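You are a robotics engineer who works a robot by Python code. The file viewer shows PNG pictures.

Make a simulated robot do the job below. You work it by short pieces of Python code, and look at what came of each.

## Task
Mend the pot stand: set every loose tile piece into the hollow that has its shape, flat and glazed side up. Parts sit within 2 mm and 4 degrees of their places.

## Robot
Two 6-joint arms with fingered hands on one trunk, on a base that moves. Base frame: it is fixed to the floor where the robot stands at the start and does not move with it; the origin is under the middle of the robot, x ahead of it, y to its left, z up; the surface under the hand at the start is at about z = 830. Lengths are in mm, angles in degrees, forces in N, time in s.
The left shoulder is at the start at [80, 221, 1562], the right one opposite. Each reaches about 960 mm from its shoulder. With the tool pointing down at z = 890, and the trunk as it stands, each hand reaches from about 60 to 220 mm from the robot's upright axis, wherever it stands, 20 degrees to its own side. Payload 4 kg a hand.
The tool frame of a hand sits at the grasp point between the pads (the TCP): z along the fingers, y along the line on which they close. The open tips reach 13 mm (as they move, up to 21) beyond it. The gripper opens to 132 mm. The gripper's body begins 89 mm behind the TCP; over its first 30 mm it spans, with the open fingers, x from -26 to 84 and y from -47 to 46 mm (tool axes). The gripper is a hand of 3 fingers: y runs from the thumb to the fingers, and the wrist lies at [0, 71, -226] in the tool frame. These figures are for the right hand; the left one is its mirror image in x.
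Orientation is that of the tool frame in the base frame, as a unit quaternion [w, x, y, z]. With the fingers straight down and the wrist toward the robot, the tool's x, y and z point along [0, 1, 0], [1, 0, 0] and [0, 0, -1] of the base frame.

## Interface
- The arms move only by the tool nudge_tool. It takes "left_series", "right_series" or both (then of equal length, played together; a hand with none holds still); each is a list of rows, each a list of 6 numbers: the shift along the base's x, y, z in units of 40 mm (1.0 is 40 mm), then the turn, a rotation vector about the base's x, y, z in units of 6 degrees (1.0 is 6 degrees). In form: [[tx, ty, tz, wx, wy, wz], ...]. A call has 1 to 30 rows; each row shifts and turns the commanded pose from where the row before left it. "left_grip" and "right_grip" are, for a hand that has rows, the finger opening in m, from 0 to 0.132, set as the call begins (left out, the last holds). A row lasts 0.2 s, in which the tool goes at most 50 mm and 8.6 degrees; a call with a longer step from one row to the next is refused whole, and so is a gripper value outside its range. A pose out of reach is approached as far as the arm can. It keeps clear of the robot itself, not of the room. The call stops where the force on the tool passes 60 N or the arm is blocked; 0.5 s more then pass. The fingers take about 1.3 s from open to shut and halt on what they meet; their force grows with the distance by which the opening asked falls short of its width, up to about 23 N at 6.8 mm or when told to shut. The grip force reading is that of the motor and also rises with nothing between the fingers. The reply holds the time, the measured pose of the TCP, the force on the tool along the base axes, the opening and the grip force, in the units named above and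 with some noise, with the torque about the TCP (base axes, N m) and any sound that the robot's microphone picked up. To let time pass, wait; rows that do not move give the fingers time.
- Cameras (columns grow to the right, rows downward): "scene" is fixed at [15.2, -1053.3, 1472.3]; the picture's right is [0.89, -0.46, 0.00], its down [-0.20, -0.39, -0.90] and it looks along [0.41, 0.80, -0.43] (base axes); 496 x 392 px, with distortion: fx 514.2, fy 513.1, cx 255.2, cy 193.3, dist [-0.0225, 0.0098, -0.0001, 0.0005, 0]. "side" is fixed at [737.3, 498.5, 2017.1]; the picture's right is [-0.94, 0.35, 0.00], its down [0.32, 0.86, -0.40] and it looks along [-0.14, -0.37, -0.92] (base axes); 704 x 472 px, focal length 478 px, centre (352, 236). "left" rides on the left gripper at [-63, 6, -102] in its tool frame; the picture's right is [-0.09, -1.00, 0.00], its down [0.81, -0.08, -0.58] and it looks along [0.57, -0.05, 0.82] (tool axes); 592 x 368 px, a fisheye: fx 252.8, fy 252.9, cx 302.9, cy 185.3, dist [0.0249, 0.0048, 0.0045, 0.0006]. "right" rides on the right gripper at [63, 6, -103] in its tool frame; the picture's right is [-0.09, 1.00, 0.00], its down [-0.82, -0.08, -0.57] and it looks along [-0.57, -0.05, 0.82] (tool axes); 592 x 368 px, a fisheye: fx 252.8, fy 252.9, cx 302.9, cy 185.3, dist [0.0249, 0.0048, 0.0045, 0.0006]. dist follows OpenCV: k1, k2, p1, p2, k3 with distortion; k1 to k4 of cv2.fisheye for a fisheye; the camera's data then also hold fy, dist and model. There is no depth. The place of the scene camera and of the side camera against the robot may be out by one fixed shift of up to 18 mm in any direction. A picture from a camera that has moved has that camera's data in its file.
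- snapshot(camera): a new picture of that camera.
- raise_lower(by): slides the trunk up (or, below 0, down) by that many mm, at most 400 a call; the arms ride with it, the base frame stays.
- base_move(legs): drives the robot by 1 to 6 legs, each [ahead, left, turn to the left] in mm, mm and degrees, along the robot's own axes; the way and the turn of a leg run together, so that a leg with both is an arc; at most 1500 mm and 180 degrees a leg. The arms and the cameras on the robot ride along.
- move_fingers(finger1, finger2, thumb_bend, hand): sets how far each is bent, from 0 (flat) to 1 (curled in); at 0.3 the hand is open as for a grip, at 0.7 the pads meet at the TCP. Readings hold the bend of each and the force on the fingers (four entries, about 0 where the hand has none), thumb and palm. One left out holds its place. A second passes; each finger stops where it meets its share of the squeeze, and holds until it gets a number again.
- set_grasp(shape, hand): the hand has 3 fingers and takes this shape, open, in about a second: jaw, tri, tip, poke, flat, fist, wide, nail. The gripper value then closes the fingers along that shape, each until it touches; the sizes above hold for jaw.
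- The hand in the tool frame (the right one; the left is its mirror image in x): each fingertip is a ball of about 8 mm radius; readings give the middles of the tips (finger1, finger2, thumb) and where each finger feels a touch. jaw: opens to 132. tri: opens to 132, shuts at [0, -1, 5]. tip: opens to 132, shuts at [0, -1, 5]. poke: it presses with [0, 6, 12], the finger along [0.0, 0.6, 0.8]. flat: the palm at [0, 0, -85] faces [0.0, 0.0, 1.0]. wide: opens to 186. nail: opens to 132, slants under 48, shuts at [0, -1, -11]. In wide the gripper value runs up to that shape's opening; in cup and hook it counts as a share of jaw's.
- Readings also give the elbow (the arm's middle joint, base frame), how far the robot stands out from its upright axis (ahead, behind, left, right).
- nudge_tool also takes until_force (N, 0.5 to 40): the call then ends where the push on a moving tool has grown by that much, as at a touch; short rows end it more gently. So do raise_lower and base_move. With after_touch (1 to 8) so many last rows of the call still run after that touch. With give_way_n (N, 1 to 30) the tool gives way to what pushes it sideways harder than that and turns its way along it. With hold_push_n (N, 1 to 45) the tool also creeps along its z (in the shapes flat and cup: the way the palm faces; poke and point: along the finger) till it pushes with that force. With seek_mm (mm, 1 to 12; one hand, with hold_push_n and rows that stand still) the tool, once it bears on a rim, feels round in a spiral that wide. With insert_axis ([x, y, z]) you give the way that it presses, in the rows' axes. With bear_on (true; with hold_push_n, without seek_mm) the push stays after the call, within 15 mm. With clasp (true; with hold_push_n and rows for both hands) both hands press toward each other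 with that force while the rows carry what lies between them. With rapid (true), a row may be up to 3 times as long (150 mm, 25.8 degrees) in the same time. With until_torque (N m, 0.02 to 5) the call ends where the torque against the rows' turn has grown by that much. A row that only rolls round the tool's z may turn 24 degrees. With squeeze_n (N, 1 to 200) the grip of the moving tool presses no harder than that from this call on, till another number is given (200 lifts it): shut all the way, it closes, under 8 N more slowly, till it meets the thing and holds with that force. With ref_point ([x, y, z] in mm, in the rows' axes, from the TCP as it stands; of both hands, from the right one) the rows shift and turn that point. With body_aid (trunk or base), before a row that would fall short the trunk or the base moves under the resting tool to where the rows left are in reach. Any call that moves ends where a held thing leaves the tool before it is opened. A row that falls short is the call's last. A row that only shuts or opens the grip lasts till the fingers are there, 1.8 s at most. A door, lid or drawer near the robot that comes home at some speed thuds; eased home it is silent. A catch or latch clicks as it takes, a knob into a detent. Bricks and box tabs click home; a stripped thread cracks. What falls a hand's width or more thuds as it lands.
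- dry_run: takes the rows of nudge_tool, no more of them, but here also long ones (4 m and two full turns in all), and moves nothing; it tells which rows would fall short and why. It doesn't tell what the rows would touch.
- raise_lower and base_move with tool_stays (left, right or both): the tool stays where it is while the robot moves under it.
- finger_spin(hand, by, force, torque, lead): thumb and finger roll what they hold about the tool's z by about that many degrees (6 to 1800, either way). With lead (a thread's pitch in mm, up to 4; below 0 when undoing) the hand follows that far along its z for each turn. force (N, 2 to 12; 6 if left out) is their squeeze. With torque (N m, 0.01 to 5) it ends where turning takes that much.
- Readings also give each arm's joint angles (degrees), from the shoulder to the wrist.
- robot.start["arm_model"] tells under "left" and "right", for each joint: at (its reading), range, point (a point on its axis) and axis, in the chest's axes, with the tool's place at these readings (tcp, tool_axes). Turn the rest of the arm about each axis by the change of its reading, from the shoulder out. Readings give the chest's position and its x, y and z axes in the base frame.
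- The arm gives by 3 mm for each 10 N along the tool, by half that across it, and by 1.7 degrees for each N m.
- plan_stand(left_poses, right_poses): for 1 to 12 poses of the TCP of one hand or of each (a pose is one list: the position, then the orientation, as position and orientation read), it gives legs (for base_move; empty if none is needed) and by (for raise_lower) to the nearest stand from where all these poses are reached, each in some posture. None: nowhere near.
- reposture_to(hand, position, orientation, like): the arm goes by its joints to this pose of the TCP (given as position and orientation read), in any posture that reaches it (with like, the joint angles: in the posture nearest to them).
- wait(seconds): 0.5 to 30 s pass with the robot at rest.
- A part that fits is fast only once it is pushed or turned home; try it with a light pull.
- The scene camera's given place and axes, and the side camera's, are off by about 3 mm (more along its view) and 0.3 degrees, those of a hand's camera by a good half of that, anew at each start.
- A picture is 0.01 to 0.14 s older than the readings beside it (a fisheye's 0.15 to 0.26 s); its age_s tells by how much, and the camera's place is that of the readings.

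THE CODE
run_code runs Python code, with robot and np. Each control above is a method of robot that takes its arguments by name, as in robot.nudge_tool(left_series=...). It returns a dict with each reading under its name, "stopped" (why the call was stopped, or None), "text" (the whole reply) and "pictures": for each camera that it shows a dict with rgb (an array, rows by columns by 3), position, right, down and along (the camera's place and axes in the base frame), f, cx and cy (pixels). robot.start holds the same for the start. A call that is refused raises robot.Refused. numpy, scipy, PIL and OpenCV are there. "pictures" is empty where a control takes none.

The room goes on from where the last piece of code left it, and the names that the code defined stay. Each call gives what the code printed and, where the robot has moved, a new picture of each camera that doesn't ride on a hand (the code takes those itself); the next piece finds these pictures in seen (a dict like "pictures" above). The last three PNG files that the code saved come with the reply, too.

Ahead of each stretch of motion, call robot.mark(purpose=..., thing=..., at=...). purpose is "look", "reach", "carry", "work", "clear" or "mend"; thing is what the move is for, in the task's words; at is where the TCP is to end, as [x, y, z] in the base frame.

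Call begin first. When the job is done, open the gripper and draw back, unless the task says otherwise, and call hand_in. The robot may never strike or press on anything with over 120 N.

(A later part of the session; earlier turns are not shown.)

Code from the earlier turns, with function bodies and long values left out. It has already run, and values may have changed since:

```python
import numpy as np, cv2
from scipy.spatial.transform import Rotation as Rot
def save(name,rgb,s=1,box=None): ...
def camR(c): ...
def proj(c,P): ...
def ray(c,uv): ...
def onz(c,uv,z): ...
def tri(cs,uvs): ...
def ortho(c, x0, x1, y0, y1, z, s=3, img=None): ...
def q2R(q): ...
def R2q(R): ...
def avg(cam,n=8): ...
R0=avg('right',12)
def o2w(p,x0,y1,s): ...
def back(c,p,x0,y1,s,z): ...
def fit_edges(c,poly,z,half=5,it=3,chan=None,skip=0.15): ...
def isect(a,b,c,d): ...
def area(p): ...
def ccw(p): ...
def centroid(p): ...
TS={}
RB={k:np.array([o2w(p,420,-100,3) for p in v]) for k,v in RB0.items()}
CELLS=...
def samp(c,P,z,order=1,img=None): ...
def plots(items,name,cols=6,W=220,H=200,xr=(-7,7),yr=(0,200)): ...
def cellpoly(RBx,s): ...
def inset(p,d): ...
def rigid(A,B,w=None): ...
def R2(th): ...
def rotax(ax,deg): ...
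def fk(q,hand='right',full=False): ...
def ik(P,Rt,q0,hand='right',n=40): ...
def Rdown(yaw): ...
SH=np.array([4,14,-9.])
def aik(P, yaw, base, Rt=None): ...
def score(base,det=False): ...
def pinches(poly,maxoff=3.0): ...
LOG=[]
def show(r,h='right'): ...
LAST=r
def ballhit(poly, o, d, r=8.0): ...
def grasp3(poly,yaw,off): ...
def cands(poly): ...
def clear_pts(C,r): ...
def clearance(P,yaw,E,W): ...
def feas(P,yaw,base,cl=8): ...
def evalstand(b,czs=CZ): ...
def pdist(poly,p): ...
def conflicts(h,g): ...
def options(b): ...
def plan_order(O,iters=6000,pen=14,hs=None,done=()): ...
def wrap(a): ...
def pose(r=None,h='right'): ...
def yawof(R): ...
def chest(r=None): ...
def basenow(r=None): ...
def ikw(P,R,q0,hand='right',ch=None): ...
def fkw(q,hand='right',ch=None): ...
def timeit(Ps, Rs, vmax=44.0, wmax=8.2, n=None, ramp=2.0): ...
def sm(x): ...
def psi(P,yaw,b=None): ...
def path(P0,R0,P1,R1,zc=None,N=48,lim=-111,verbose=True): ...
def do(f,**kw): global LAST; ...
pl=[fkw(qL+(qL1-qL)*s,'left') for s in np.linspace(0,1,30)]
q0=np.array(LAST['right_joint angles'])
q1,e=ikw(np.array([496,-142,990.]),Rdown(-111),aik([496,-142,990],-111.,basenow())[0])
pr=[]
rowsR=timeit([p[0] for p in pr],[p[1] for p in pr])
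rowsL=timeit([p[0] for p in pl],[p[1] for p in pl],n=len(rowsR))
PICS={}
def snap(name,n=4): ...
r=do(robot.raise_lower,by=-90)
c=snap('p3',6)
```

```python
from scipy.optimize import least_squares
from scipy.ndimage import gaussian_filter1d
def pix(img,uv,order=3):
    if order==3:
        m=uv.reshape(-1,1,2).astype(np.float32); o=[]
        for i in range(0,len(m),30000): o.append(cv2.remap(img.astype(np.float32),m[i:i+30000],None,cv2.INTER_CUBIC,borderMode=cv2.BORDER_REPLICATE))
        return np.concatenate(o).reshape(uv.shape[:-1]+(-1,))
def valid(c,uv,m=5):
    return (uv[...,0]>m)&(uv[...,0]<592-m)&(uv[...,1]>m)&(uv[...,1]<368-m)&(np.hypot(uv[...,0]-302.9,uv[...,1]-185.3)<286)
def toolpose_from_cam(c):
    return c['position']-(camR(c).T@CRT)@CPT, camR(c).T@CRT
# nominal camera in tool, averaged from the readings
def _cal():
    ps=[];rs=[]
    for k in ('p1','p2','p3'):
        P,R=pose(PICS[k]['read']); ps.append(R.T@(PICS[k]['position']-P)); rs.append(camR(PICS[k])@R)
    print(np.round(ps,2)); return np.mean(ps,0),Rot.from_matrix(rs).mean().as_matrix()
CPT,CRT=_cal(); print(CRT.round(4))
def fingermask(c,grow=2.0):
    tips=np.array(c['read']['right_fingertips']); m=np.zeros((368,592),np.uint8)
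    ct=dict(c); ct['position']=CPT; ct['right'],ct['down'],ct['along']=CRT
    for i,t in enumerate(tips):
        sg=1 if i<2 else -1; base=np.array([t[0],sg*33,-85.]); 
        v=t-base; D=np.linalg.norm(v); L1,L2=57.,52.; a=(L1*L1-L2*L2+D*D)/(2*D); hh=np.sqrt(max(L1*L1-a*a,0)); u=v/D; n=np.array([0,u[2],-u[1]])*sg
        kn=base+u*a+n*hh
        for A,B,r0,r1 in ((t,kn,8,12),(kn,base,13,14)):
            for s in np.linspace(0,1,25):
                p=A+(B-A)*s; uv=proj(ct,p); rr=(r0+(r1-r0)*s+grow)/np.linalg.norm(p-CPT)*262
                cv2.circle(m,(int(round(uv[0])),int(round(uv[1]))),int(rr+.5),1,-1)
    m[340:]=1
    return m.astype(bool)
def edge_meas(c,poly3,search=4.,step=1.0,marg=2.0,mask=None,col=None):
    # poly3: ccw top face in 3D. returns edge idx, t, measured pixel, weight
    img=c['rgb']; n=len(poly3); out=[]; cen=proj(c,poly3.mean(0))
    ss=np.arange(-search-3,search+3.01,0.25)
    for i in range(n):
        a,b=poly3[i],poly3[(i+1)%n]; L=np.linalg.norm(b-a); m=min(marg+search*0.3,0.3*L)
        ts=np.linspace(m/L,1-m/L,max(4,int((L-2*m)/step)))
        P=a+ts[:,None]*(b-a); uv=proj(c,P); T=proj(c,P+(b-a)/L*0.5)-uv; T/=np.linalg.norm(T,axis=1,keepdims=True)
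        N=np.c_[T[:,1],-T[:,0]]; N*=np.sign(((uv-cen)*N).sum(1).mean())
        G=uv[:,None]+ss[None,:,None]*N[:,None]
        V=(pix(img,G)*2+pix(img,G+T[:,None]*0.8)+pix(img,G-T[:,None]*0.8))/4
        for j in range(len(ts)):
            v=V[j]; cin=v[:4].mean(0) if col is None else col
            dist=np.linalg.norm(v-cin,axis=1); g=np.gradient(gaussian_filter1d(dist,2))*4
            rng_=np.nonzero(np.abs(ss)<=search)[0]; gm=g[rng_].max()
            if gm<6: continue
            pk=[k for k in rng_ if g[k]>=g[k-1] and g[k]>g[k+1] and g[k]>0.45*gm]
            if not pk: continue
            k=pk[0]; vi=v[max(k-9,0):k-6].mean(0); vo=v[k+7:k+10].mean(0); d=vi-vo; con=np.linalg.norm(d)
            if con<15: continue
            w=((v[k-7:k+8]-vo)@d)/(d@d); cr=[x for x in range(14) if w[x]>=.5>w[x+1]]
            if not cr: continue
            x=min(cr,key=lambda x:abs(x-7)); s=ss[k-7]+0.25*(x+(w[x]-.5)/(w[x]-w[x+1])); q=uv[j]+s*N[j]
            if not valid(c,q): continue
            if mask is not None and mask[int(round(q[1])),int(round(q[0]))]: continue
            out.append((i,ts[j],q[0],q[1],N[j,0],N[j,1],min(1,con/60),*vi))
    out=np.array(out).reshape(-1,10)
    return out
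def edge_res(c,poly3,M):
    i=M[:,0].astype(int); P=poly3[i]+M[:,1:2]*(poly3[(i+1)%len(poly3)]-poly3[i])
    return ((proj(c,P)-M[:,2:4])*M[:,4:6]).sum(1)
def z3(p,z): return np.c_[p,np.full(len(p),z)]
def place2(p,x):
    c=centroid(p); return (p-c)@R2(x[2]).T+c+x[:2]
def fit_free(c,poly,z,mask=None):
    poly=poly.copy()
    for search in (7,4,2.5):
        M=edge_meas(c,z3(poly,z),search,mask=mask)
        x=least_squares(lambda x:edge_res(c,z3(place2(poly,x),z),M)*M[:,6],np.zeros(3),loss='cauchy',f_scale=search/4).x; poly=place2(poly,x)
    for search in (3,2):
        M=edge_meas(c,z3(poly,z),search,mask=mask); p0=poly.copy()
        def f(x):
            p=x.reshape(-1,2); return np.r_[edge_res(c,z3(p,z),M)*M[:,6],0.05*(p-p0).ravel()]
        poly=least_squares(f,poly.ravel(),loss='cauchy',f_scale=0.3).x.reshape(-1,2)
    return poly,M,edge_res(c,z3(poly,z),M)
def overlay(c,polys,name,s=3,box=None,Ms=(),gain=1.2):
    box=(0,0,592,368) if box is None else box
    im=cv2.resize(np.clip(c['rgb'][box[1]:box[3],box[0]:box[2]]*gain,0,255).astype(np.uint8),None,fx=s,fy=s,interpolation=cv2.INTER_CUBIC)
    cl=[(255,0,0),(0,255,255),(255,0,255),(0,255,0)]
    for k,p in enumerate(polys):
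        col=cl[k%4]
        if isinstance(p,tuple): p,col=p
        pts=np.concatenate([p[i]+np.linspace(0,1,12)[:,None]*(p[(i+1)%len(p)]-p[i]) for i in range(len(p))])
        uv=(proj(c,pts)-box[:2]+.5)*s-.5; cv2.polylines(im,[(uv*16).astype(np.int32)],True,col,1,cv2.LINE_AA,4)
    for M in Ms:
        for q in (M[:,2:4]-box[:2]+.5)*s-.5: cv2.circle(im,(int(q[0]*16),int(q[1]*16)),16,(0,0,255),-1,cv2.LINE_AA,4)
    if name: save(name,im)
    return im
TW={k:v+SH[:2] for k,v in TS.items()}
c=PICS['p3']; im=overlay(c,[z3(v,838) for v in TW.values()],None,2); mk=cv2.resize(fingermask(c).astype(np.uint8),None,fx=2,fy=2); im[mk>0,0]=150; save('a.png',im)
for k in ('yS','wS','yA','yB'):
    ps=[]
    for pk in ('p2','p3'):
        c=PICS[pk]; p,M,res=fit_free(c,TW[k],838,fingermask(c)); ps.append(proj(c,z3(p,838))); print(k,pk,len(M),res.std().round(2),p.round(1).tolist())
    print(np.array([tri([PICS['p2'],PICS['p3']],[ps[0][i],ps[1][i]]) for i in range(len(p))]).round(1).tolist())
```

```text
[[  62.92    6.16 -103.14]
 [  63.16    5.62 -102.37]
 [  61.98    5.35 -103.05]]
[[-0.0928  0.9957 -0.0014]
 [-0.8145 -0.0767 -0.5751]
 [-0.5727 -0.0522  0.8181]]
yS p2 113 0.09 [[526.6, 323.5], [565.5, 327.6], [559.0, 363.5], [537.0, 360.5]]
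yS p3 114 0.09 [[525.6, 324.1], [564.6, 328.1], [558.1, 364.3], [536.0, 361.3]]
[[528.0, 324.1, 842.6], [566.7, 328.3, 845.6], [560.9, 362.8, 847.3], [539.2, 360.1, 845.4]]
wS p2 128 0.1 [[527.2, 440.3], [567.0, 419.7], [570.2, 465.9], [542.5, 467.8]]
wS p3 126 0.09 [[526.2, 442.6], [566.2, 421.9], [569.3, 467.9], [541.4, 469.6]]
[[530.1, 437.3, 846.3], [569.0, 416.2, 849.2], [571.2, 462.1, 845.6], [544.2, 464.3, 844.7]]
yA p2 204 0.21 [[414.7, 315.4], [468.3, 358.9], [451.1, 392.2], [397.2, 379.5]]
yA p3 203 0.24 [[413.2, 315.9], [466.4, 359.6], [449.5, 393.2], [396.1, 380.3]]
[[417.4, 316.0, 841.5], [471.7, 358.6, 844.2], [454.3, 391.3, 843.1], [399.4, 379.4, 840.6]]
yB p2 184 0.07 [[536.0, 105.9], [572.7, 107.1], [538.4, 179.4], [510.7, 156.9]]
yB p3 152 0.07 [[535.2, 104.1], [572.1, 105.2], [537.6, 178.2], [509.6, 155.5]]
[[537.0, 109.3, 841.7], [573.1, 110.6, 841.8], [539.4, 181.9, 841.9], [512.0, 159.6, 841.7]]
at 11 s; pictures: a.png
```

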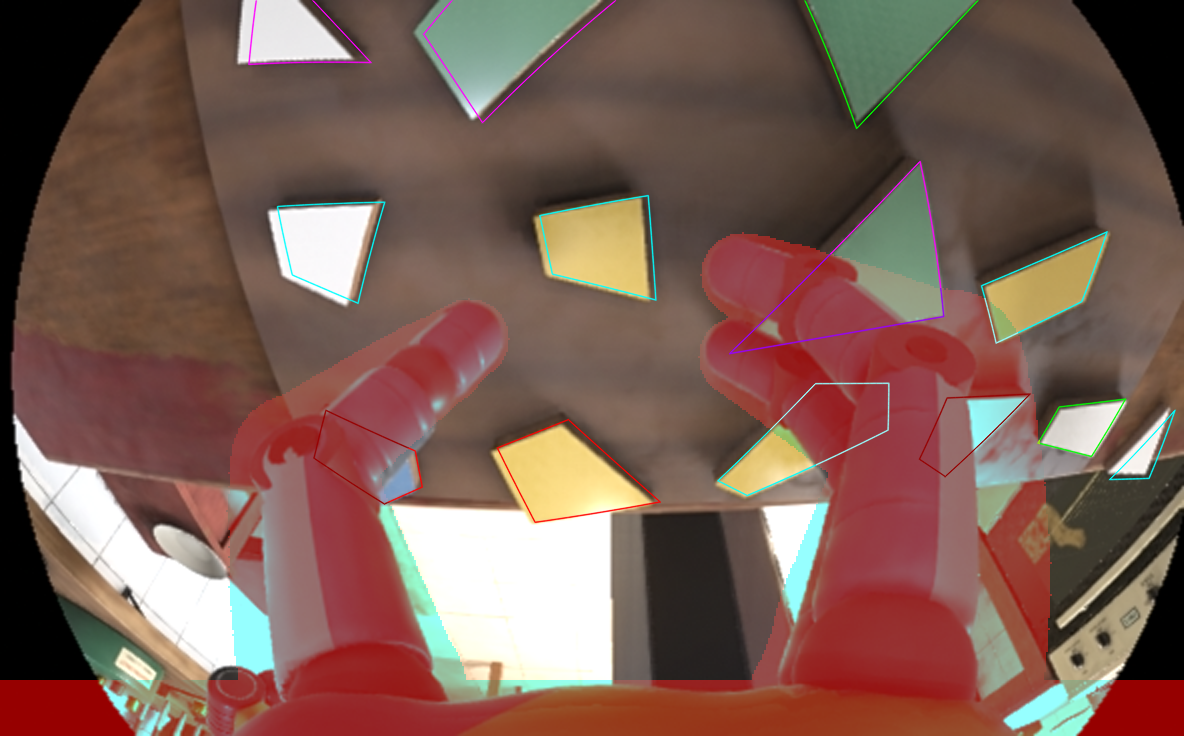

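```python
for k in ('p1','p2','p3'): print(k,PICS[k]['position'],PICS[k]['right'],PICS[k]['along'],PICS[k]['age_s'],pose(PICS[k]['read'])[0])
def movecam(c,x):
    d=dict(c); d['position']=c['position']+x[:3]; R=camR(c)@Rot.from_rotvec(x[3:6]).as_matrix().T; d['right'],d['down'],d['along']=R; return d
keys=['yS','wS','yA','yB','wT','gA','gT']
MM={};PP={}
for k in keys:
    for pk in ('p2','p3'):
        c=PICS[pk]; p,M,res=fit_free(c,TW[k],841,fingermask(c)); MM[k,pk]=M; PP[k]=p
def unpack(x):
    o=8; out={}
    for k in keys: n=PP[k].size; out[k]=x[o:o+n].reshape(-1,2); o+=n
    return out
def f(x):
    ps=unpack(x); cs={'p2':movecam(PICS['p2'],x[1:7]),'p3':PICS['p3']}
    r=[edge_res(cs[pk],z3(ps[k],x[0]),MM[k,pk])*MM[k,pk][:,6] for k,pk in MM]
    return np.concatenate(r+[x[1:4]/0.7*0.3,x[4:7]/0.003*0.3,x[7:8]]+[0.01*(ps[k]-PP[k]).ravel() for k in keys])
x0=np.r_[841,np.zeros(7),np.concatenate([PP[k].ravel() for k in keys])]
s=least_squares(f,x0,loss='soft_l1',f_scale=0.3,x_scale='jac'); print(s.x[:7].round(4),np.std(s.fun))
ps=unpack(s.x)
for k in keys: print(k,np.linalg.norm(np.roll(ps[k],-1,0)-ps[k],axis=1).round(1))
# fingertips in the picture
c=PICS['p3']; ct=dict(c); ct['position']=np.array([63,6,-103.]); ct['right'],ct['down'],ct['along']=CRT
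def ballring(ct,t,r=8):
    v=t-ct['position']; D=np.linalg.norm(v); v/=D; e1=np.cross(v,[0,1,0.]); e1/=np.linalg.norm(e1); e2=np.cross(v,e1); a=np.linspace(0,2*np.pi,24,endpoint=False)
    return t-v*r*r/D+r*np.sqrt(1-r*r/D/D)*(np.cos(a)[:,None]*e1+np.sin(a)[:,None]*e2)
overlay(ct,[ballring(ct,np.array(t)) for t in ([12,34,5.],[-12,34,5.],[0,-35,5.])],'a.png',5,(190,80,430,220),gain=1.6)
```

```text
p1 [ 552.9 -170.4 1093.5] [-0.4381 -0.8989  0.0011] [-0.5155  0.2502 -0.8196] 0.248 [ 496.4 -142.6  990.2]
p2 [ 609.7  339.2 1093.5] [-0.0036 -1.      0.0021] [-5.737e-01  3.000e-04 -8.191e-01] 0.248 [546.5 339.  991. ]
p3 [ 609.3  339.7 1003.2] [-0.0035 -1.      0.002 ] [-5.716e-01  4.000e-04 -8.205e-01] 0.245 [547.5 339.6 899.9]
[ 8.438568e+02 -2.329800e+00  4.932000e-01  4.000000e-02  6.000000e-04
 -8.300000e-03  2.000000e-04] 0.1547502364298745
yS [37.9 35.6 21.5 37.3]
wS [43.5 44.7 26.9 30.2]
yA [66.7 36.3 53.2 64.4]
yB [35.7 78.  34.6 55.7]
wT [57.7 39.5 46.2]
gA [44.4 37.2 34.3 69.4]
gT [ 67.9 100.6  93.8]
at 11 s; pictures: a.png
```

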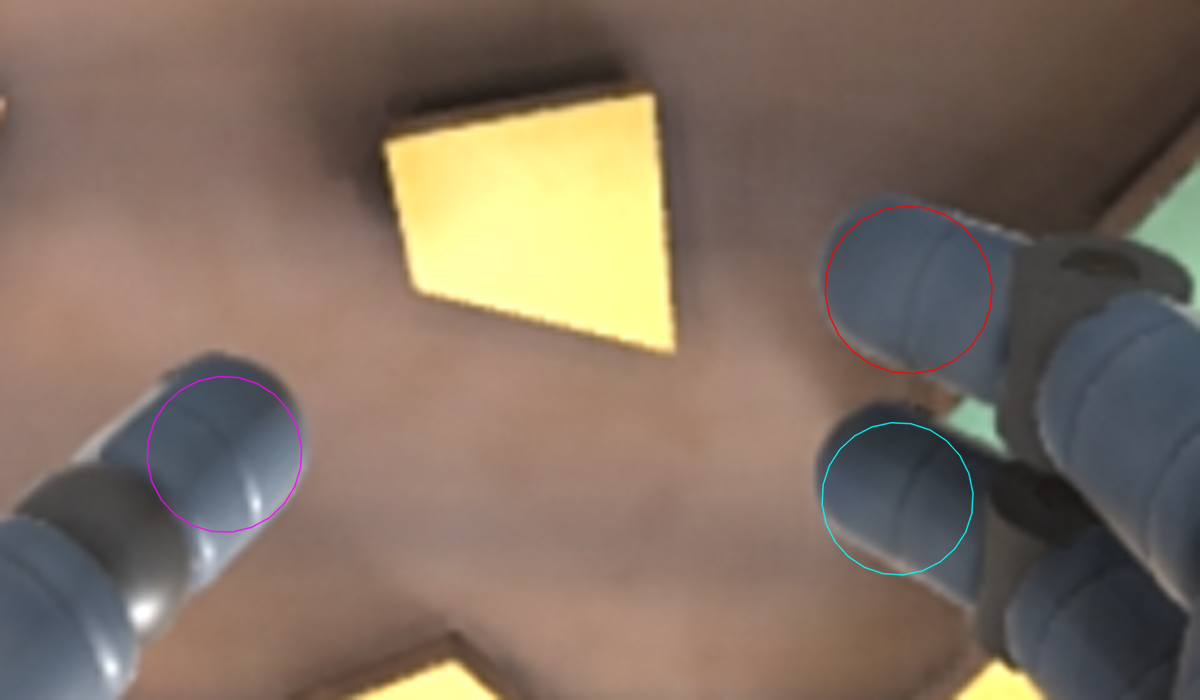

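```python
items=[]
for pk,k in (('p1','yB'),('p1','gB'),('p1','gS'),('p3','yB'),('p3','yS'),('p3','wS'),('p3','gT')):
    c=PICS[pk]; z=843 if k!='gS' else 840
    p,M,res=fit_free(c,TW[k],z,fingermask(c))
    for i in range(len(p)):
        a,b=p[i],p[(i+1)%len(p)]; t=(b-a)/np.linalg.norm(b-a); n=np.array([t[1],-t[0]]); sl=n@(c['position'][:2]-a)/(c['position'][2]-z)
        if sl>0.3:
            zs=np.arange(-4,16,0.1); ts=np.linspace(.3,.7,25); P=np.concatenate([np.broadcast_to((a+ts[:,None]*(b-a))[:,None],(25,len(zs),2)),np.broadcast_to((z-zs)[None,:,None],(25,len(zs),1))],-1)
            v=np.median(pix(c['rgb'],proj(c,P)),0); items.append(('%s %s sl %.2f'%(pk,k,sl),[(zs,v[:,j]) for j in range(3)]))
plots(items,'a.png',cols=4,W=320,H=260,xr=(-4,16),yr=(0,230))
```

```text
at 11 s; pictures: a.png
```

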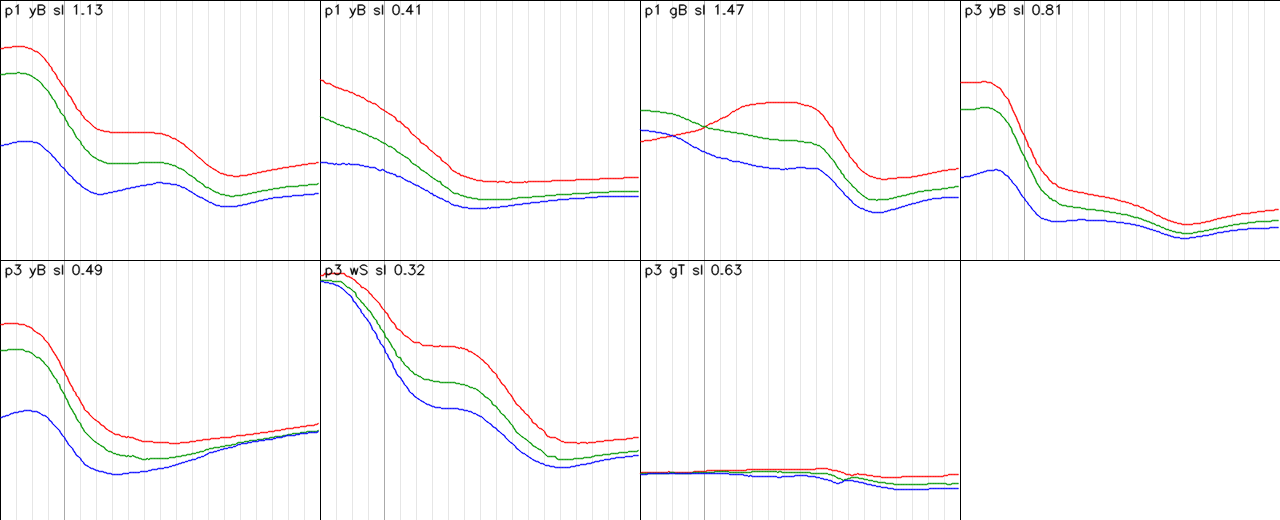

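```python
def best_grasp(poly,yaw0,span=5):
    b=None
    for yaw in np.arange(yaw0-span,yaw0+span+.1,0.5):
        for off in np.arange(-8,8.1,0.5):
            g=grasp3(poly,yaw,off)
            if g is None or abs(g['ds'])>3 or g['emar']<2.5: continue
            g['cost']=g['ang']+3*abs(g['ds'])+2*max(0,3-g['com'])+1.5*max(0,7-g['emar'])+0.15*max(g['nang'])+0.2*abs(off)
            if b is None or g['cost']<b['cost']: b=g
    return b
def gstr(g): return 'yaw %.1f off %.1f w %.1f ang %.0f ds %.1f emar %.1f com %.1f nang %s edges %s mid %s'%(g['yaw'],g['off'],g['w'],g['ang'],g['ds'],g['emar'],g['com'],np.round(g['nang']),g['edges'],g['mid'].round(1))
c=PICS['p3']; p,M,res=fit_free(c,TW['yS'],842,fingermask(c)); g=best_grasp(p,-85); print(gstr(g))
def line(P0,R0,P1,R1,n=None,vmax=30,ramp=2.0):
    s=np.linspace(0,1,11); rv=Rot.from_matrix(R1@R0.T).as_rotvec()
    return timeit([P0+(np.array(P1)-P0)*x for x in s],[Rot.from_rotvec(rv*x).as_matrix()@R0 for x in s],vmax=vmax,n=n,ramp=ramp)
P0,Rr0=pose(); Rg=Rdown(g['yaw']); Pg=np.r_[g['mid'],854]+0.6*Rg[:,1]-1.0*Rg[:,0]
rows=line(P0,Rr0,Pg,Rg,vmax=20); print(Pg,len(rows))
r=do(robot.nudge_tool,right_series=rows.tolist())
c=snap('p4',4)
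r=do(robot.nudge_tool,right_series=[[0,0,-1.5/40,0,0,0]]*9,until_force=2.5)
c=snap('p5',4); print(c['position']); save('a.png',c['rgb']*1.2,4,(170,60,450,250))
```

```text
yaw -84.0 off -2.0 w 35.3 ang 2 ds 0.0 emar 6.1 com 4.4 nang [0. 0. 2.] edges [0, 0, 2] mid [545.4 344. ]
[544.47391578 343.3310026  854.        ] 5
t 12.0 stop None p [542.5, 341.8, 854.1] q [0.003, 0.999, 0.054, -0.001] F [-0.1, -0.2, 1.0] w 51.4 gf 0.1
  tips [[11.7, 33.7, 5.2], [-11.5, 33.8, 4.9], [0.5, -35.1, 5.1]] bend [0.54, 0.54, 0.54] ff [0.0, 0.1, 0.1, 0.0, 0.0, 0.0] J [-2.4, 1.4, 0.0, 92.0, 37.2, -78.7, 109.5] chest [39.2, 250.6, 1472.9]
  TEXT ["right joints allow a turn about the tool's z of: [50.0, -60.0]"]
t 13.2 stop stopped in row 4 (right hand): the force on the tool changed by as much as was asked; the commanded pose now lies on the row's line, as far along as the tool got p [545.7, 342.8, 852.9] q [0.003, 0.999, 0.054, 0.0] F [-0.1, -0.4, -0.1] w 51.4 gf 0.1
  tips [[11.7, 33.7, 5.2], [-11.5, 33.8, 4.9], [0.5, -35.1, 5.1]] bend [0.54, 0.54, 0.54] ff [0.0, 0.0, 0.0, 0.1, 0.0, 0.0] J [-2.4, 1.6, 0.0, 91.6, 37.2, -78.5, 109.3] chest [39.5, 250.8, 1472.9]
  TEXT ["right joints allow a turn about the tool's z of: [50.0, -60.0]", "stopped in row 4 (right hand): the force on the tool changed by as much as was asked; the commanded pose now lies on the row's line, as far along as the tool got"]
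[608.3 344.  955.5]
at 13 s; pictures: scene, side, a.png
```

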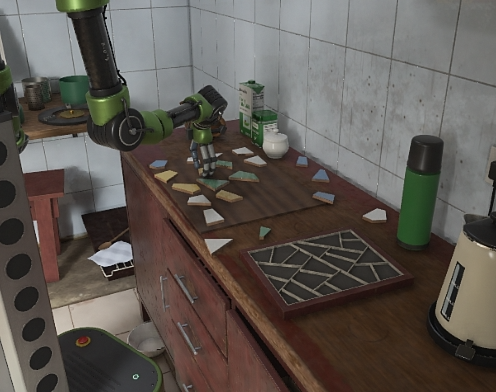

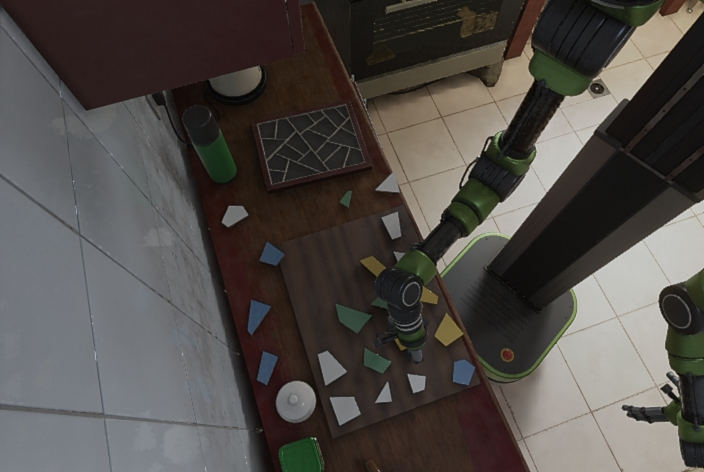

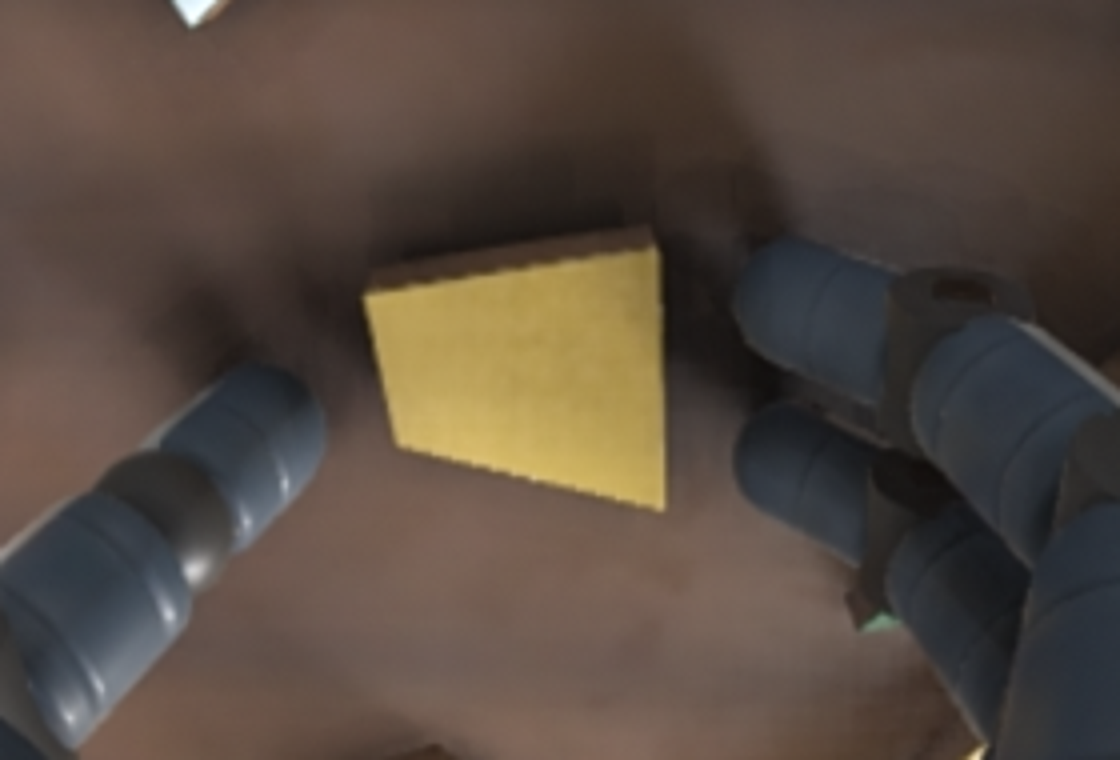

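```python
for z in (842,844,846,848):
    out=[]
    for pk in ('p2','p3','p4','p5'):
        c=PICS[pk]; p,M,res=fit_free(c,TW['yS']+[1,2],z,fingermask(c)); out.append((pk,round(np.sqrt(area(p)),2),centroid(p).round(1).tolist()))
    print(z,out)
print(PICS['p4']['position'],PICS['p5']['position'])
print(LOG[-1][2]['text'])
```

```text
842 [('p2', np.float64(32.7), [548.0, 342.0]), ('p3', np.float64(32.57), [547.6, 342.7]), ('p4', np.float64(32.17), [548.6, 341.7]), ('p5', np.float64(32.86), [547.4, 342.3])]
844 [('p2', np.float64(32.44), [548.5, 342.0]), ('p3', np.float64(32.17), [548.3, 342.7]), ('p4', np.float64(32.15), [549.7, 342.4]), ('p5', np.float64(32.29), [548.5, 342.3])]
846 [('p2', np.float64(32.18), [548.9, 342.0]), ('p3', np.float64(31.76), [549.1, 342.6]), ('p4', np.float64(33.4), [549.4, 342.8]), ('p5', np.float64(32.22), [549.6, 343.0])]
848 [('p2', np.float64(31.91), [549.4, 342.0]), ('p3', np.float64(31.96), [549.9, 343.3]), ('p4', np.float64(33.4), [550.1, 343.0]), ('p5', np.float64(33.4), [549.4, 343.4])]
[607.6 342.9 956.7] [608.3 344.  955.5]
t: 13.2
left_position: [-34.5, 672.8, 696.2]
left_orientation: [0.108, 0.571, 0.793, -0.182]
left_force: [-0.2, -0.5, 0.6]
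left_wrist_torque: [0.01, -0.02, 0.03]
left_gripper_width: 131.6
left_finger_force: 0.0
left_shape: jaw
left_bend: [0.3, 0.3, 0.3]
left_finger forces: [0.0, 0.0, 0.1, 0.0, 0.0, 0.0]
left_fingertips: [[-12.0, 74.0, 5.2], [12.1, 73.8, 5.9], [0.2, -74.9, 3.6]]
left_joint angles: [59.2, -1.6, 0.0, 60.9, -36.8, -99.7, -67.9]
left_elbow: [16.4, 511.2, 1096.4]
right_position: [545.7, 342.8, 852.9]
right_orientation: [0.003, 0.999, 0.054, 0.0]
right_force: [-0.1, -0.4, -0.1]
right_wrist_torque: [0.0, 0.01, -0.05]
right_gripper_width: 51.4
right_finger_force: 0.1
right_shape: tip
right_bend: [0.54, 0.54, 0.54]
right_finger forces: [0.0, 0.0, 0.0, 0.1, 0.0, 0.0]
right_fingertips: [[11.7, 33.7, 5.2], [-11.5, 33.8, 4.9], [0.5, -35.1, 5.1]]
right_joint angles: [-2.4, 1.6, 0.0, 91.6, 37.2, -78.5, 109.3]
right_elbow: [247.4, 107.4, 1100.8]
right joints allow a turn about the tool's z of: [50.0, -60.0]
trunk travel left (down, up): [-725.0, 115.0]
robot x, y, heading: [37.0, 247.4, 25.9]
stands out: [582.0, 290.0, 542.0, 295.0]
chest position: [39.5, 250.8, 1472.9]
chest axes: [[0.8996, 0.4368, -0.0017], [-0.4368, 0.8996, -0.0005], [0.0013, 0.0012, 1.0]]
stopped in row 4 (right hand): the force on the tool changed by as much as was asked; the commanded pose now lies on the row's line, as far along as the tool got
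at 13 s; pictures: none, as the robot has not moved
```

```python
def tilecol(c,poly3,mask=None):
    cen=poly3.mean(0); P=np.concatenate([cen+(poly3-cen)*f for f in (0.0,0.25,0.5)]+[cen+((poly3+np.roll(poly3,1,0))/2-cen)*f for f in (0.3,0.55)])
    uv=proj(c,P); ok=valid(c,uv)
    if mask is not None: ok&=~mask[np.clip(uv[:,1].round().astype(int),0,367),np.clip(uv[:,0].round().astype(int),0,591)]
    if ok.sum()==0: ok[:]=True
    return np.median(pix(c['rgb'],uv[ok]),0)
def edge_meas(c,poly3,search=4.,step=1.0,marg=2.0,mask=None,col=None,tol=None):
    img=c['rgb']; n=len(poly3); out=[]; cen=proj(c,poly3.mean(0))
    col=tilecol(c,poly3,mask) if col is None else col
    ss=np.arange(-search-3,search+3.01,0.25); rng_=np.nonzero(np.abs(ss)<=search)[0]
    tol=0.33*np.linalg.norm(col) if tol is None else tol
    for i in range(n):
        a,b=poly3[i],poly3[(i+1)%n]; L=np.linalg.norm(b-a); m=min(marg+search*0.3,0.3*L)
        ts=np.linspace(m/L,1-m/L,max(4,int((L-2*m)/step)))
        P=a+ts[:,None]*(b-a); uv=proj(c,P); T=proj(c,P+(b-a)/L*0.5)-uv; T/=np.linalg.norm(T,axis=1,keepdims=True)
        N=np.c_[T[:,1],-T[:,0]]; N*=np.sign(((uv-cen)*N).sum(1).mean())
        G=uv[:,None]+ss[None,:,None]*N[:,None]
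        V=(pix(img,G)*2+pix(img,G+T[:,None]*0.8)+pix(img,G-T[:,None]*0.8))/4
        for j in range(len(ts)):
            v=V[j]; cin=v[:4].mean(0)
            if np.linalg.norm(cin-col)>tol: continue
            dist=np.linalg.norm(v-cin,axis=1); g=np.gradient(gaussian_filter1d(dist,2))*4
            gm=g[rng_].max()
            if gm<6: continue
            pk=[k for k in rng_ if g[k]>=g[k-1] and g[k]>g[k+1] and g[k]>0.4*gm]
            if not pk: continue
            k=pk[0]; vi=v[max(k-9,0):k-6].mean(0); vo=v[k+7:k+10].mean(0); d=vi-vo; con=np.linalg.norm(d)
            if con<15: continue
            w=((v[k-7:k+8]-vo)@d)/(d@d); cr=[x for x in range(14) if w[x]>=.5>w[x+1]]
            if not cr: continue
            x=min(cr,key=lambda x:abs(x-7)); s=ss[k-7]+0.25*(x+(w[x]-.5)/(w[x]-w[x+1])); q=uv[j]+s*N[j]
            if not valid(c,q): continue
            if mask is not None and mask[int(round(q[1])),int(round(q[0]))]: continue
            out.append((i,ts[j],q[0],q[1],N[j,0],N[j,1],min(1,con/60),*vi))
    return np.array(out).reshape(-1,10)
def fit_free(c,poly,z,mask=None,searches=(10,5,3)):
    poly=poly.copy()
    for search in searches:
        M=edge_meas(c,z3(poly,z),search,mask=mask)
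        x=least_squares(lambda x:np.r_[edge_res(c,z3(place2(poly,x),z),M)*M[:,6],x*[.03,.03,2]],np.zeros(3),loss='soft_l1',f_scale=search/4).x; poly=place2(poly,x)
    for search in (4,2):
        M=edge_meas(c,z3(poly,z),search,mask=mask); p0=poly.copy()
        def f(x):
            p=x.reshape(-1,2); return np.r_[edge_res(c,z3(p,z),M)*M[:,6],0.05*(p-p0).ravel()]
        poly=least_squares(f,poly.ravel(),loss='soft_l1',f_scale=0.3).x.reshape(-1,2)
    return poly,M,edge_res(c,z3(poly,z),M)
for z in (842,844,846,848):
    out=[]
    for pk in ('p2','p3','p4','p5'):
        c=PICS[pk]; p,M,res=fit_free(c,TW['yS']+[1,2],z,fingermask(c)); out.append((pk,float(round(np.sqrt(area(p)),2)),centroid(p).round(1).tolist(),len(M)))
    print(z,out)
# edge profile shape
c=PICS['p5']; p,M,res=fit_free(c,TW['yS']+[1,2],845,fingermask(c)); items=[]
for i in range(4):
    m=M[M[:,0]==i]; ss=np.arange(-7,7,.1); v=pix(c['rgb'],m[:,None,2:4]+ss[None,:,None]*m[:,None,4:6]).mean(0); items.append((str(i),[(ss,v[:,j]) for j in range(3)]))
plots(items,'a.png',cols=4,W=300,H=300,yr=(0,230))
```

```text
842 [('p2', 32.7, [548.0, 342.0], 111), ('p3', 32.57, [547.6, 342.7], 111), ('p4', 32.17, [548.6, 341.7], 110), ('p5', 32.87, [547.4, 342.3], 112)]
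844 [('p2', 32.44, [548.4, 342.0], 110), ('p3', 32.17, [548.3, 342.7], 110), ('p4', 31.6, [549.6, 341.7], 106), ('p5', 32.29, [548.5, 342.3], 110)]
846 [('p2', 32.18, [548.9, 342.0], 109), ('p3', 31.76, [549.1, 342.6], 108), ('p4', 31.74, [550.7, 342.6], 93), ('p5', 31.71, [549.5, 342.3], 107)]
848 [('p2', 31.92, [549.4, 342.0], 108), ('p3', 31.36, [549.9, 342.6], 106), ('p4', 33.29, [550.1, 343.0], 61), ('p5', 31.79, [550.7, 343.2], 93)]
at 13 s; pictures: a.png
```

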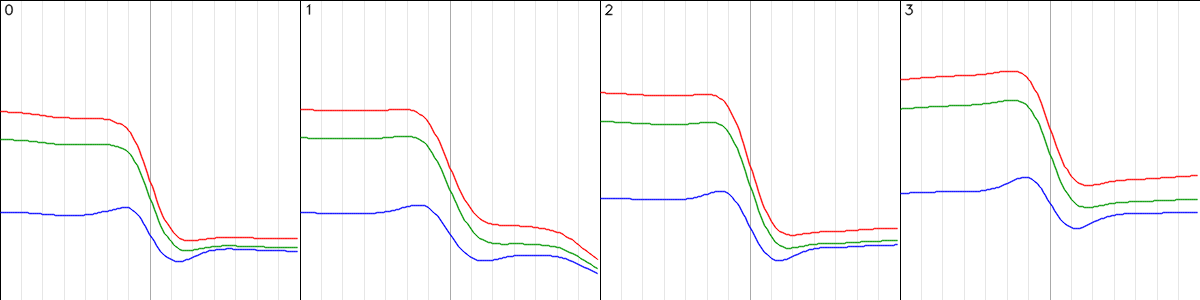

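```python
r=do(robot.nudge_tool,right_series=[[0,0,-1.0/40,0,0,0]]*8+[[0]*6],until_force=4)
print(r['text'])
c=snap('p6',4); print(c['position']); p,M,res=fit_free(c,TW['yS']+[1,2],843,fingermask(c)); print(np.sqrt(area(p)),centroid(p))
save('a.png',c['rgb']*1.2,4,(170,60,450,250))
```

```text
t 14.5 stop stopped in row 4 (right hand): the force on the tool changed by as much as was asked; the commanded pose now lies on the row's line, as far along as the tool got p [543.8, 341.3, 852.3] q [0.003, 0.999, 0.054, 0.0] F [0.0, 0.2, 0.9] w 51.4 gf 0.1
  tips [[11.7, 33.7, 5.2], [-11.5, 33.8, 4.9], [0.5, -35.1, 5.1]] bend [0.54, 0.54, 0.54] ff [0.9, 0.5, 0.0, 0.0, 0.5, 0.0] J [-2.5, 1.5, 0.0, 91.5, 37.2, -78.4, 109.4] chest [39.1, 250.7, 1472.9]
  TEXT ["right joints allow a turn about the tool's z of: [50.0, -60.0]", "stopped in row 4 (right hand): the force on the tool changed by as much as was asked; the commanded pose now lies on the row's line, as far along as the tool got"]
t: 14.5
left_position: [-34.7, 672.7, 696.2]
left_orientation: [0.108, 0.571, 0.793, -0.182]
left_force: [-0.3, 0.0, -0.9]
left_wrist_torque: [0.0, 0.03, 0.02]
left_gripper_width: 131.6
left_finger_force: 0.1
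left_shape: jaw
left_bend: [0.3, 0.3, 0.3]
left_finger forces: [0.0, 0.1, 0.1, 0.0, 0.0, 0.1]
left_fingertips: [[-12.0, 74.0, 5.2], [12.1, 73.8, 5.9], [0.2, -74.9, 3.6]]
left_joint angles: [59.2, -1.6, 0.0, 60.9, -36.8, -99.7, -67.9]
left_elbow: [16.4, 511.2, 1096.4]
right_position: [543.8, 341.3, 852.3]
right_orientation: [0.003, 0.999, 0.054, 0.0]
right_force: [0.0, 0.2, 0.9]
right_wrist_torque: [-0.04, -0.01, 0.0]
right_gripper_width: 51.4
right_finger_force: 0.1
right_shape: tip
right_bend: [0.54, 0.54, 0.54]
right_finger forces: [0.9, 0.5, 0.0, 0.0, 0.5, 0.0]
right_fingertips: [[11.7, 33.7, 5.2], [-11.5, 33.8, 4.9], [0.5, -35.1, 5.1]]
right_touch: [[12.5, 34.0, 15.0], [-10.8, 34.3, 15.2], [0.8, -38.7, 14.3]]
right_joint angles: [-2.5, 1.5, 0.0, 91.5, 37.2, -78.4, 109.4]
right_elbow: [247.4, 107.4, 1100.8]
right joints allow a turn about the tool's z of: [50.0, -60.0]
trunk travel left (down, up): [-725.0, 115.0]
robot x, y, heading: [37.0, 247.4, 25.9]
stands out: [581.0, 290.0, 542.0, 295.0]
chest position: [39.1, 250.7, 1472.9]
chest axes: [[0.8996, 0.4368, -0.0013], [-0.4368, 0.8996, -0.0006], [0.0009, 0.0011, 1.0]]
stopped in row 4 (right hand): the force on the tool changed by as much as was asked; the commanded pose now lies on the row's line, as far along as the tool got
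[608.3 343.8 955.1]
32.47784263962325 [548.12549438 341.61236379]
at 14 s; pictures: scene, side, a.png
```

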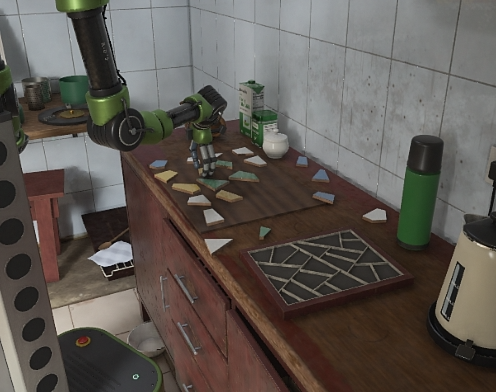

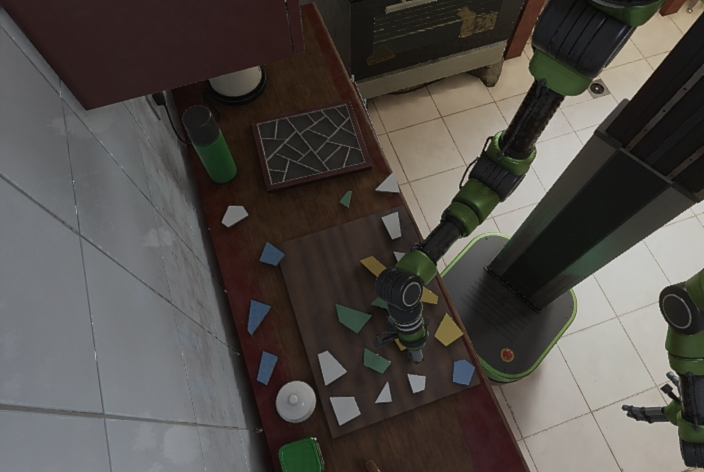

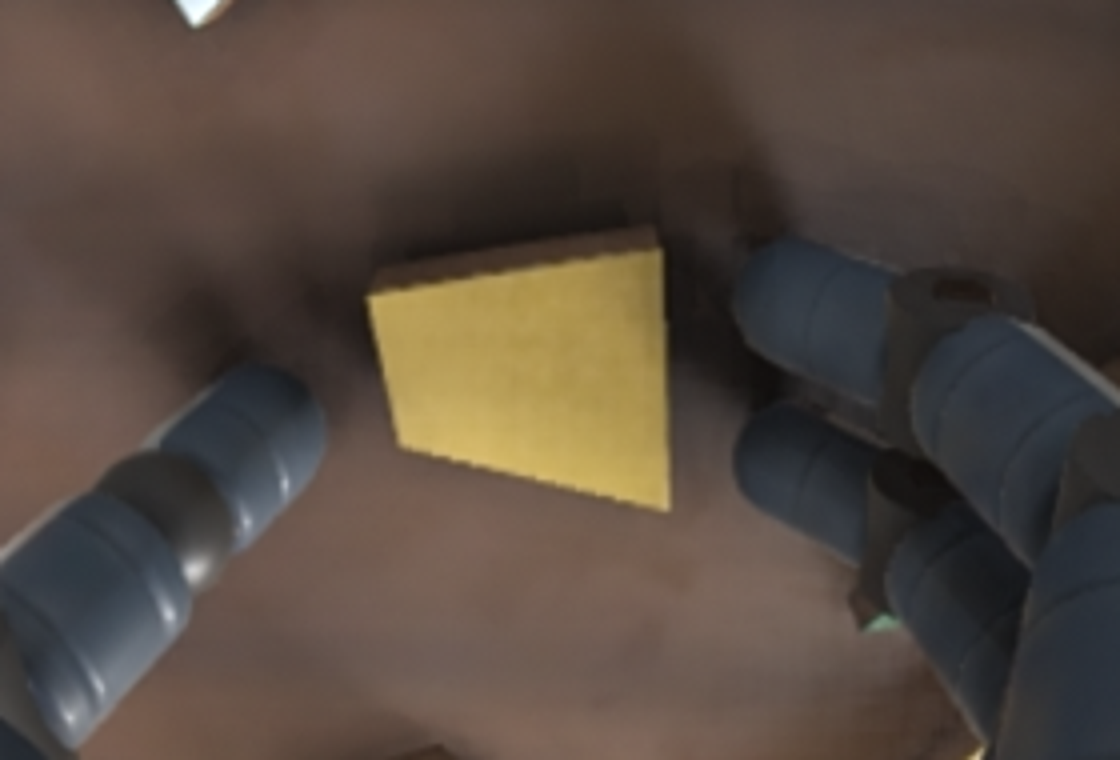

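```python
def show(r,h='right'):
    print('t',r['t'],'stop',(r['stopped'] or 'None')[:60],'p',r[h+'_position'],'q',r[h+'_orientation'],'F',r[h+'_force'],'w',r[h+'_gripper_width'],'gf',r[h+'_finger_force'])
    print('  tips',r[h+'_fingertips'],'ff',r[h+'_finger forces'],'touch',r.get(h+'_touch'),'chest',r['chest position'][2])
def do(f,quiet=False,**kw):
    global LAST
    r=f(**kw); LAST=r; LOG.append((kw,{k:v for k,v in r.items() if k!='pictures'}))
    if not quiet: show(r)
    tx=[l for l in r['text'].split('\n') if not l.startswith(('left','right','t:','trunk','robot x','stands','chest')) and 'changed by as much as was asked' not in l]
    if tx: print('  TEXT',tx)
    return r
r=do(robot.nudge_tool,right_series=[[0,0,0.5/40,0,0,0]]+[[0]*6]*5,right_grip=0.0,squeeze_n=6)
c=snap('p7',4); save('a.png',c['rgb']*1.2,4,(170,60,450,250))
```

```text
t 15.9 stop None p [542.5, 343.2, 853.8] q [0.003, 0.999, 0.054, -0.001] F [-0.2, 0.2, 0.2] w 31.2 gf 5.5
  tips [[12.6, 24.5, 5.0], [-11.6, 23.0, 4.9], [-0.1, -24.2, 4.1]] ff [2.7, 2.8, 0.1, 0.0, 5.3, 0.0] touch [[12.3, 16.2, 6.4], [-11.8, 16.7, 5.9], [-0.2, -15.9, 6.7]] chest 1472.9
at 16 s; pictures: scene, side, a.png
```

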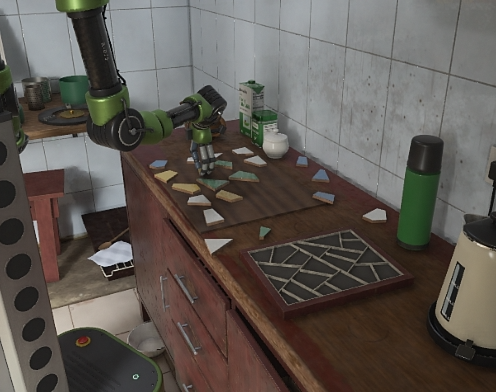

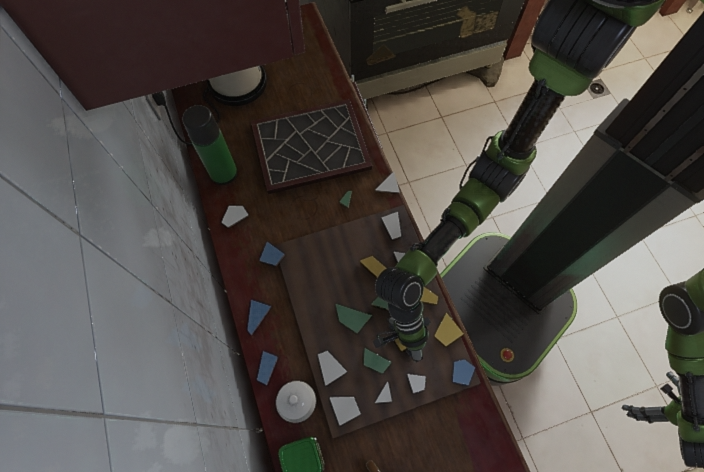

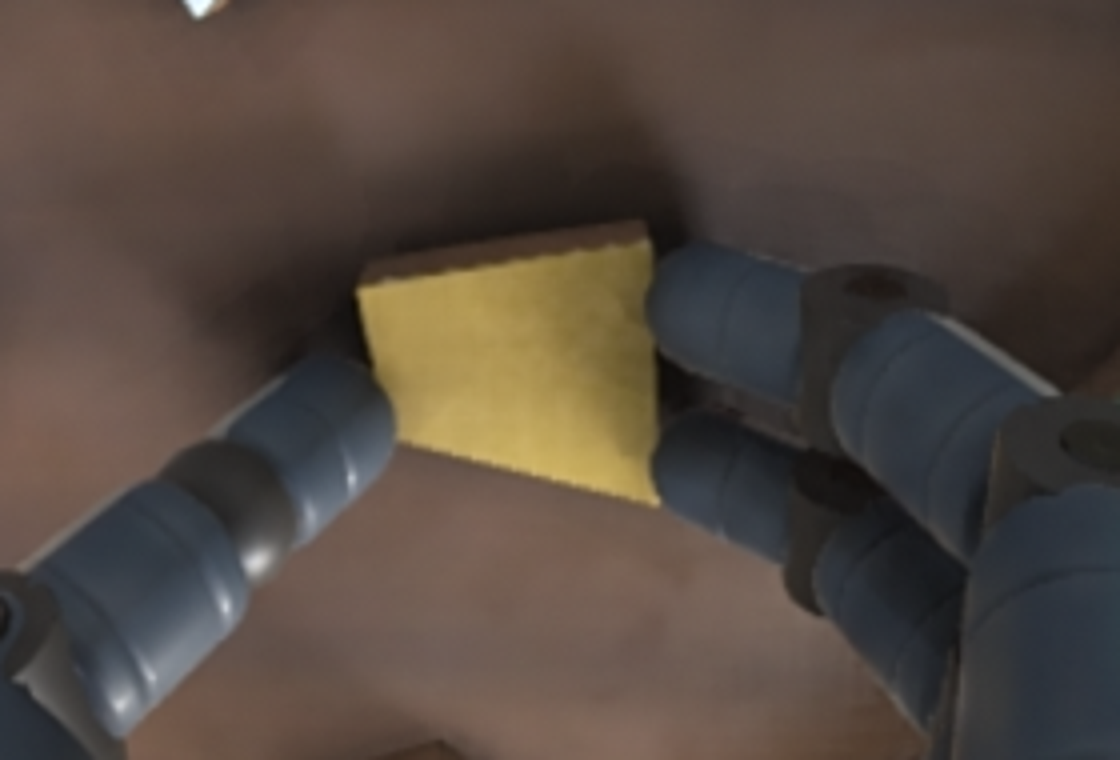

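```python
LK=list(RB.keys())
ST=dict(lines={k:v.copy() for k,v in RB.items()},w=2.6,wb=2.6,z=848.,h=5.)
ST['lines']['s']=np.array([o2w((104,635),420,-100,3),o2w((155,797),420,-100,3)])
def hollows(ST):
    out={}
    for h,s in CELLS.items():
        ls=ST['lines']; p=np.array([isect(*ls[s[i-1]],*ls[s[i]]) for i in range(len(s))])
        assert area(p)>0,h
        out[h]=inset(p,np.array([(ST['wb'] if k in 'TRBL' else ST['w'])/2 for k in s]))
    return out
for h,s in list(CELLS.items()):
    p=np.array([isect(*RB[s[i-1]],*RB[s[i]]) for i in range(len(s))])
    if area(p)<0: CELLS[h]=s[::-1]
def prism_mask(c,prisms,m=None,grow=3):
    m=np.zeros((368,592),np.uint8) if m is None else m.astype(np.uint8); t=np.zeros_like(m)
    for top,bot in prisms:
        pts=np.concatenate([p[i]+np.linspace(0,1,5)[:,None]*(p[(i+1)%len(p)]-p[i]) for p in (top,bot) for i in range(len(p))])
        cv2.fillConvexPoly(t,cv2.convexHull(proj(c,pts).round().astype(np.int32)),1)
    t=cv2.dilate(t,cv2.getStructuringElement(cv2.MORPH_ELLIPSE,(2*grow+1,2*grow+1)))
    return (m|t).astype(bool)
def rib_meas(c,ST,search=3.,mask=None,step=1.5,maxd=330):
    H=hollows(ST); g=c['rgb'].mean(-1,keepdims=True); out=[]; ss=np.arange(-search-3,search+3.01,0.25); rng_=np.nonzero(np.abs(ss)<=search)[0]
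    for h,p in H.items():
        for i in range(len(p)):
            a,b=p[i],p[(i+1)%len(p)]; L=np.linalg.norm(b-a); t=(b-a)/L; n=np.array([-t[1],t[0]])
            if L<12 or n@(c['position'][:2]-a)/(c['position'][2]-ST['z'])>0.0: continue
            ts=np.linspace(5/L,1-5/L,max(2,int((L-10)/step))); P=z3(a+ts[:,None]*(b-a),ST['z']); uv=proj(c,P)
            T=proj(c,P+np.r_[t,0]*.5)-uv; T/=np.linalg.norm(T,axis=1,keepdims=True); N=np.c_[T[:,1],-T[:,0]]
            dn=((proj(c,P+np.r_[n,0])-uv)*N).sum(1); N*=np.sign(dn)[:,None]; sc=np.abs(dn)
            ok=valid(c,uv)&(np.linalg.norm(P-c['position'],axis=1)<maxd)
            if not ok.any(): continue
            G=uv[:,None]+ss[None,:,None]*N[:,None]; V=((pix(g,G)*2+pix(g,G+T[:,None]*.8)+pix(g,G-T[:,None]*.8))/4)[...,0]
            D=-np.gradient(V,axis=1)*4
            for j in np.nonzero(ok)[0]:
                v=V[j]; k=rng_[np.argmax(D[j][rng_])]
                if k in (rng_[0],rng_[-1]): continue
                hi=v[k-9:k-2].max(); lo=v[k+5:k+10].min()
                if hi-lo<35 or lo>0.62*hi: continue
                w=(v[k-6:k+7]-lo)/(hi-lo); cr=[x for x in range(12) if w[x]>=.5>w[x+1]]
                if not cr: continue
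                x=cr[-1]; q=uv[j]+(ss[k-6]+.25*(x+(w[x]-.5)/(w[x]-w[x+1])))*N[j]
                if not valid(c,q) or (mask is not None and mask[int(round(q[1])),int(round(q[0]))]): continue
                out.append((h,i,ts[j],q[0],q[1],N[j,0],N[j,1],sc[j]))
    return np.array(out).reshape(-1,8)
def rib_pts(H,M,z):
    key=(M[:,0]*10+M[:,1]).astype(int); A=np.zeros((220,2)); B=np.zeros((220,2))
    for h,p in H.items(): A[h*10:h*10+len(p)]=p; B[h*10:h*10+len(p)]=np.roll(p,-1,0)
    return z3(A[key]+M[:,2:3]*(B[key]-A[key]),z)
def rib_res(c,P,M): return ((proj(c,P)-M[:,3:5])*M[:,5:7]).sum(1)
def locate(c,ST,mask=None,searches=(7,4,2),sp=1.5,sr=0.005):
    x=np.zeros(6); H=hollows(ST)
    for s in searches:
        M=rib_meas(movecam(c,x),ST,s,mask); P=rib_pts(H,M,ST['z']); wt=np.clip(M[:,7]/1.5,0.3,1)
        x=least_squares(lambda x:np.r_[rib_res(movecam(c,x),P,M)*wt,x[:3]/sp*.5,x[3:]/sr*.5],x,loss='cauchy',f_scale=s/5,x_scale=[1,1,1,.01,.01,.01]).x
    d=movecam(c,x); return d,x,M,rib_res(d,P,M)
R0['read']=robot.start; PICS['r0']=R0
for pk in ('r0','p1'):
    c=PICS[pk]; d,x,M,res=locate(c,ST,fingermask(c)); print(pk,x.round(3),len(M),res.std().round(2),np.median(res).round(2))
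    overlay(d,[(z3(p,ST['z']),(255,0,0)) for p in hollows(ST).values()],pk+'.png',3,(100,0,430,230) if pk=='r0' else (250,0,560,160),Ms=[M[:,1:]])
```

```text
r0 [ 1.426  0.478 -1.327 -0.002  0.004 -0.002] 826 0.27 -0.04
p1 [-7.350e-01  7.000e-01 -2.704e+00  8.000e-03  3.000e-03 -2.000e-03] 313 0.32 -0.01
at 16 s; pictures: r0.png, p1.png
```

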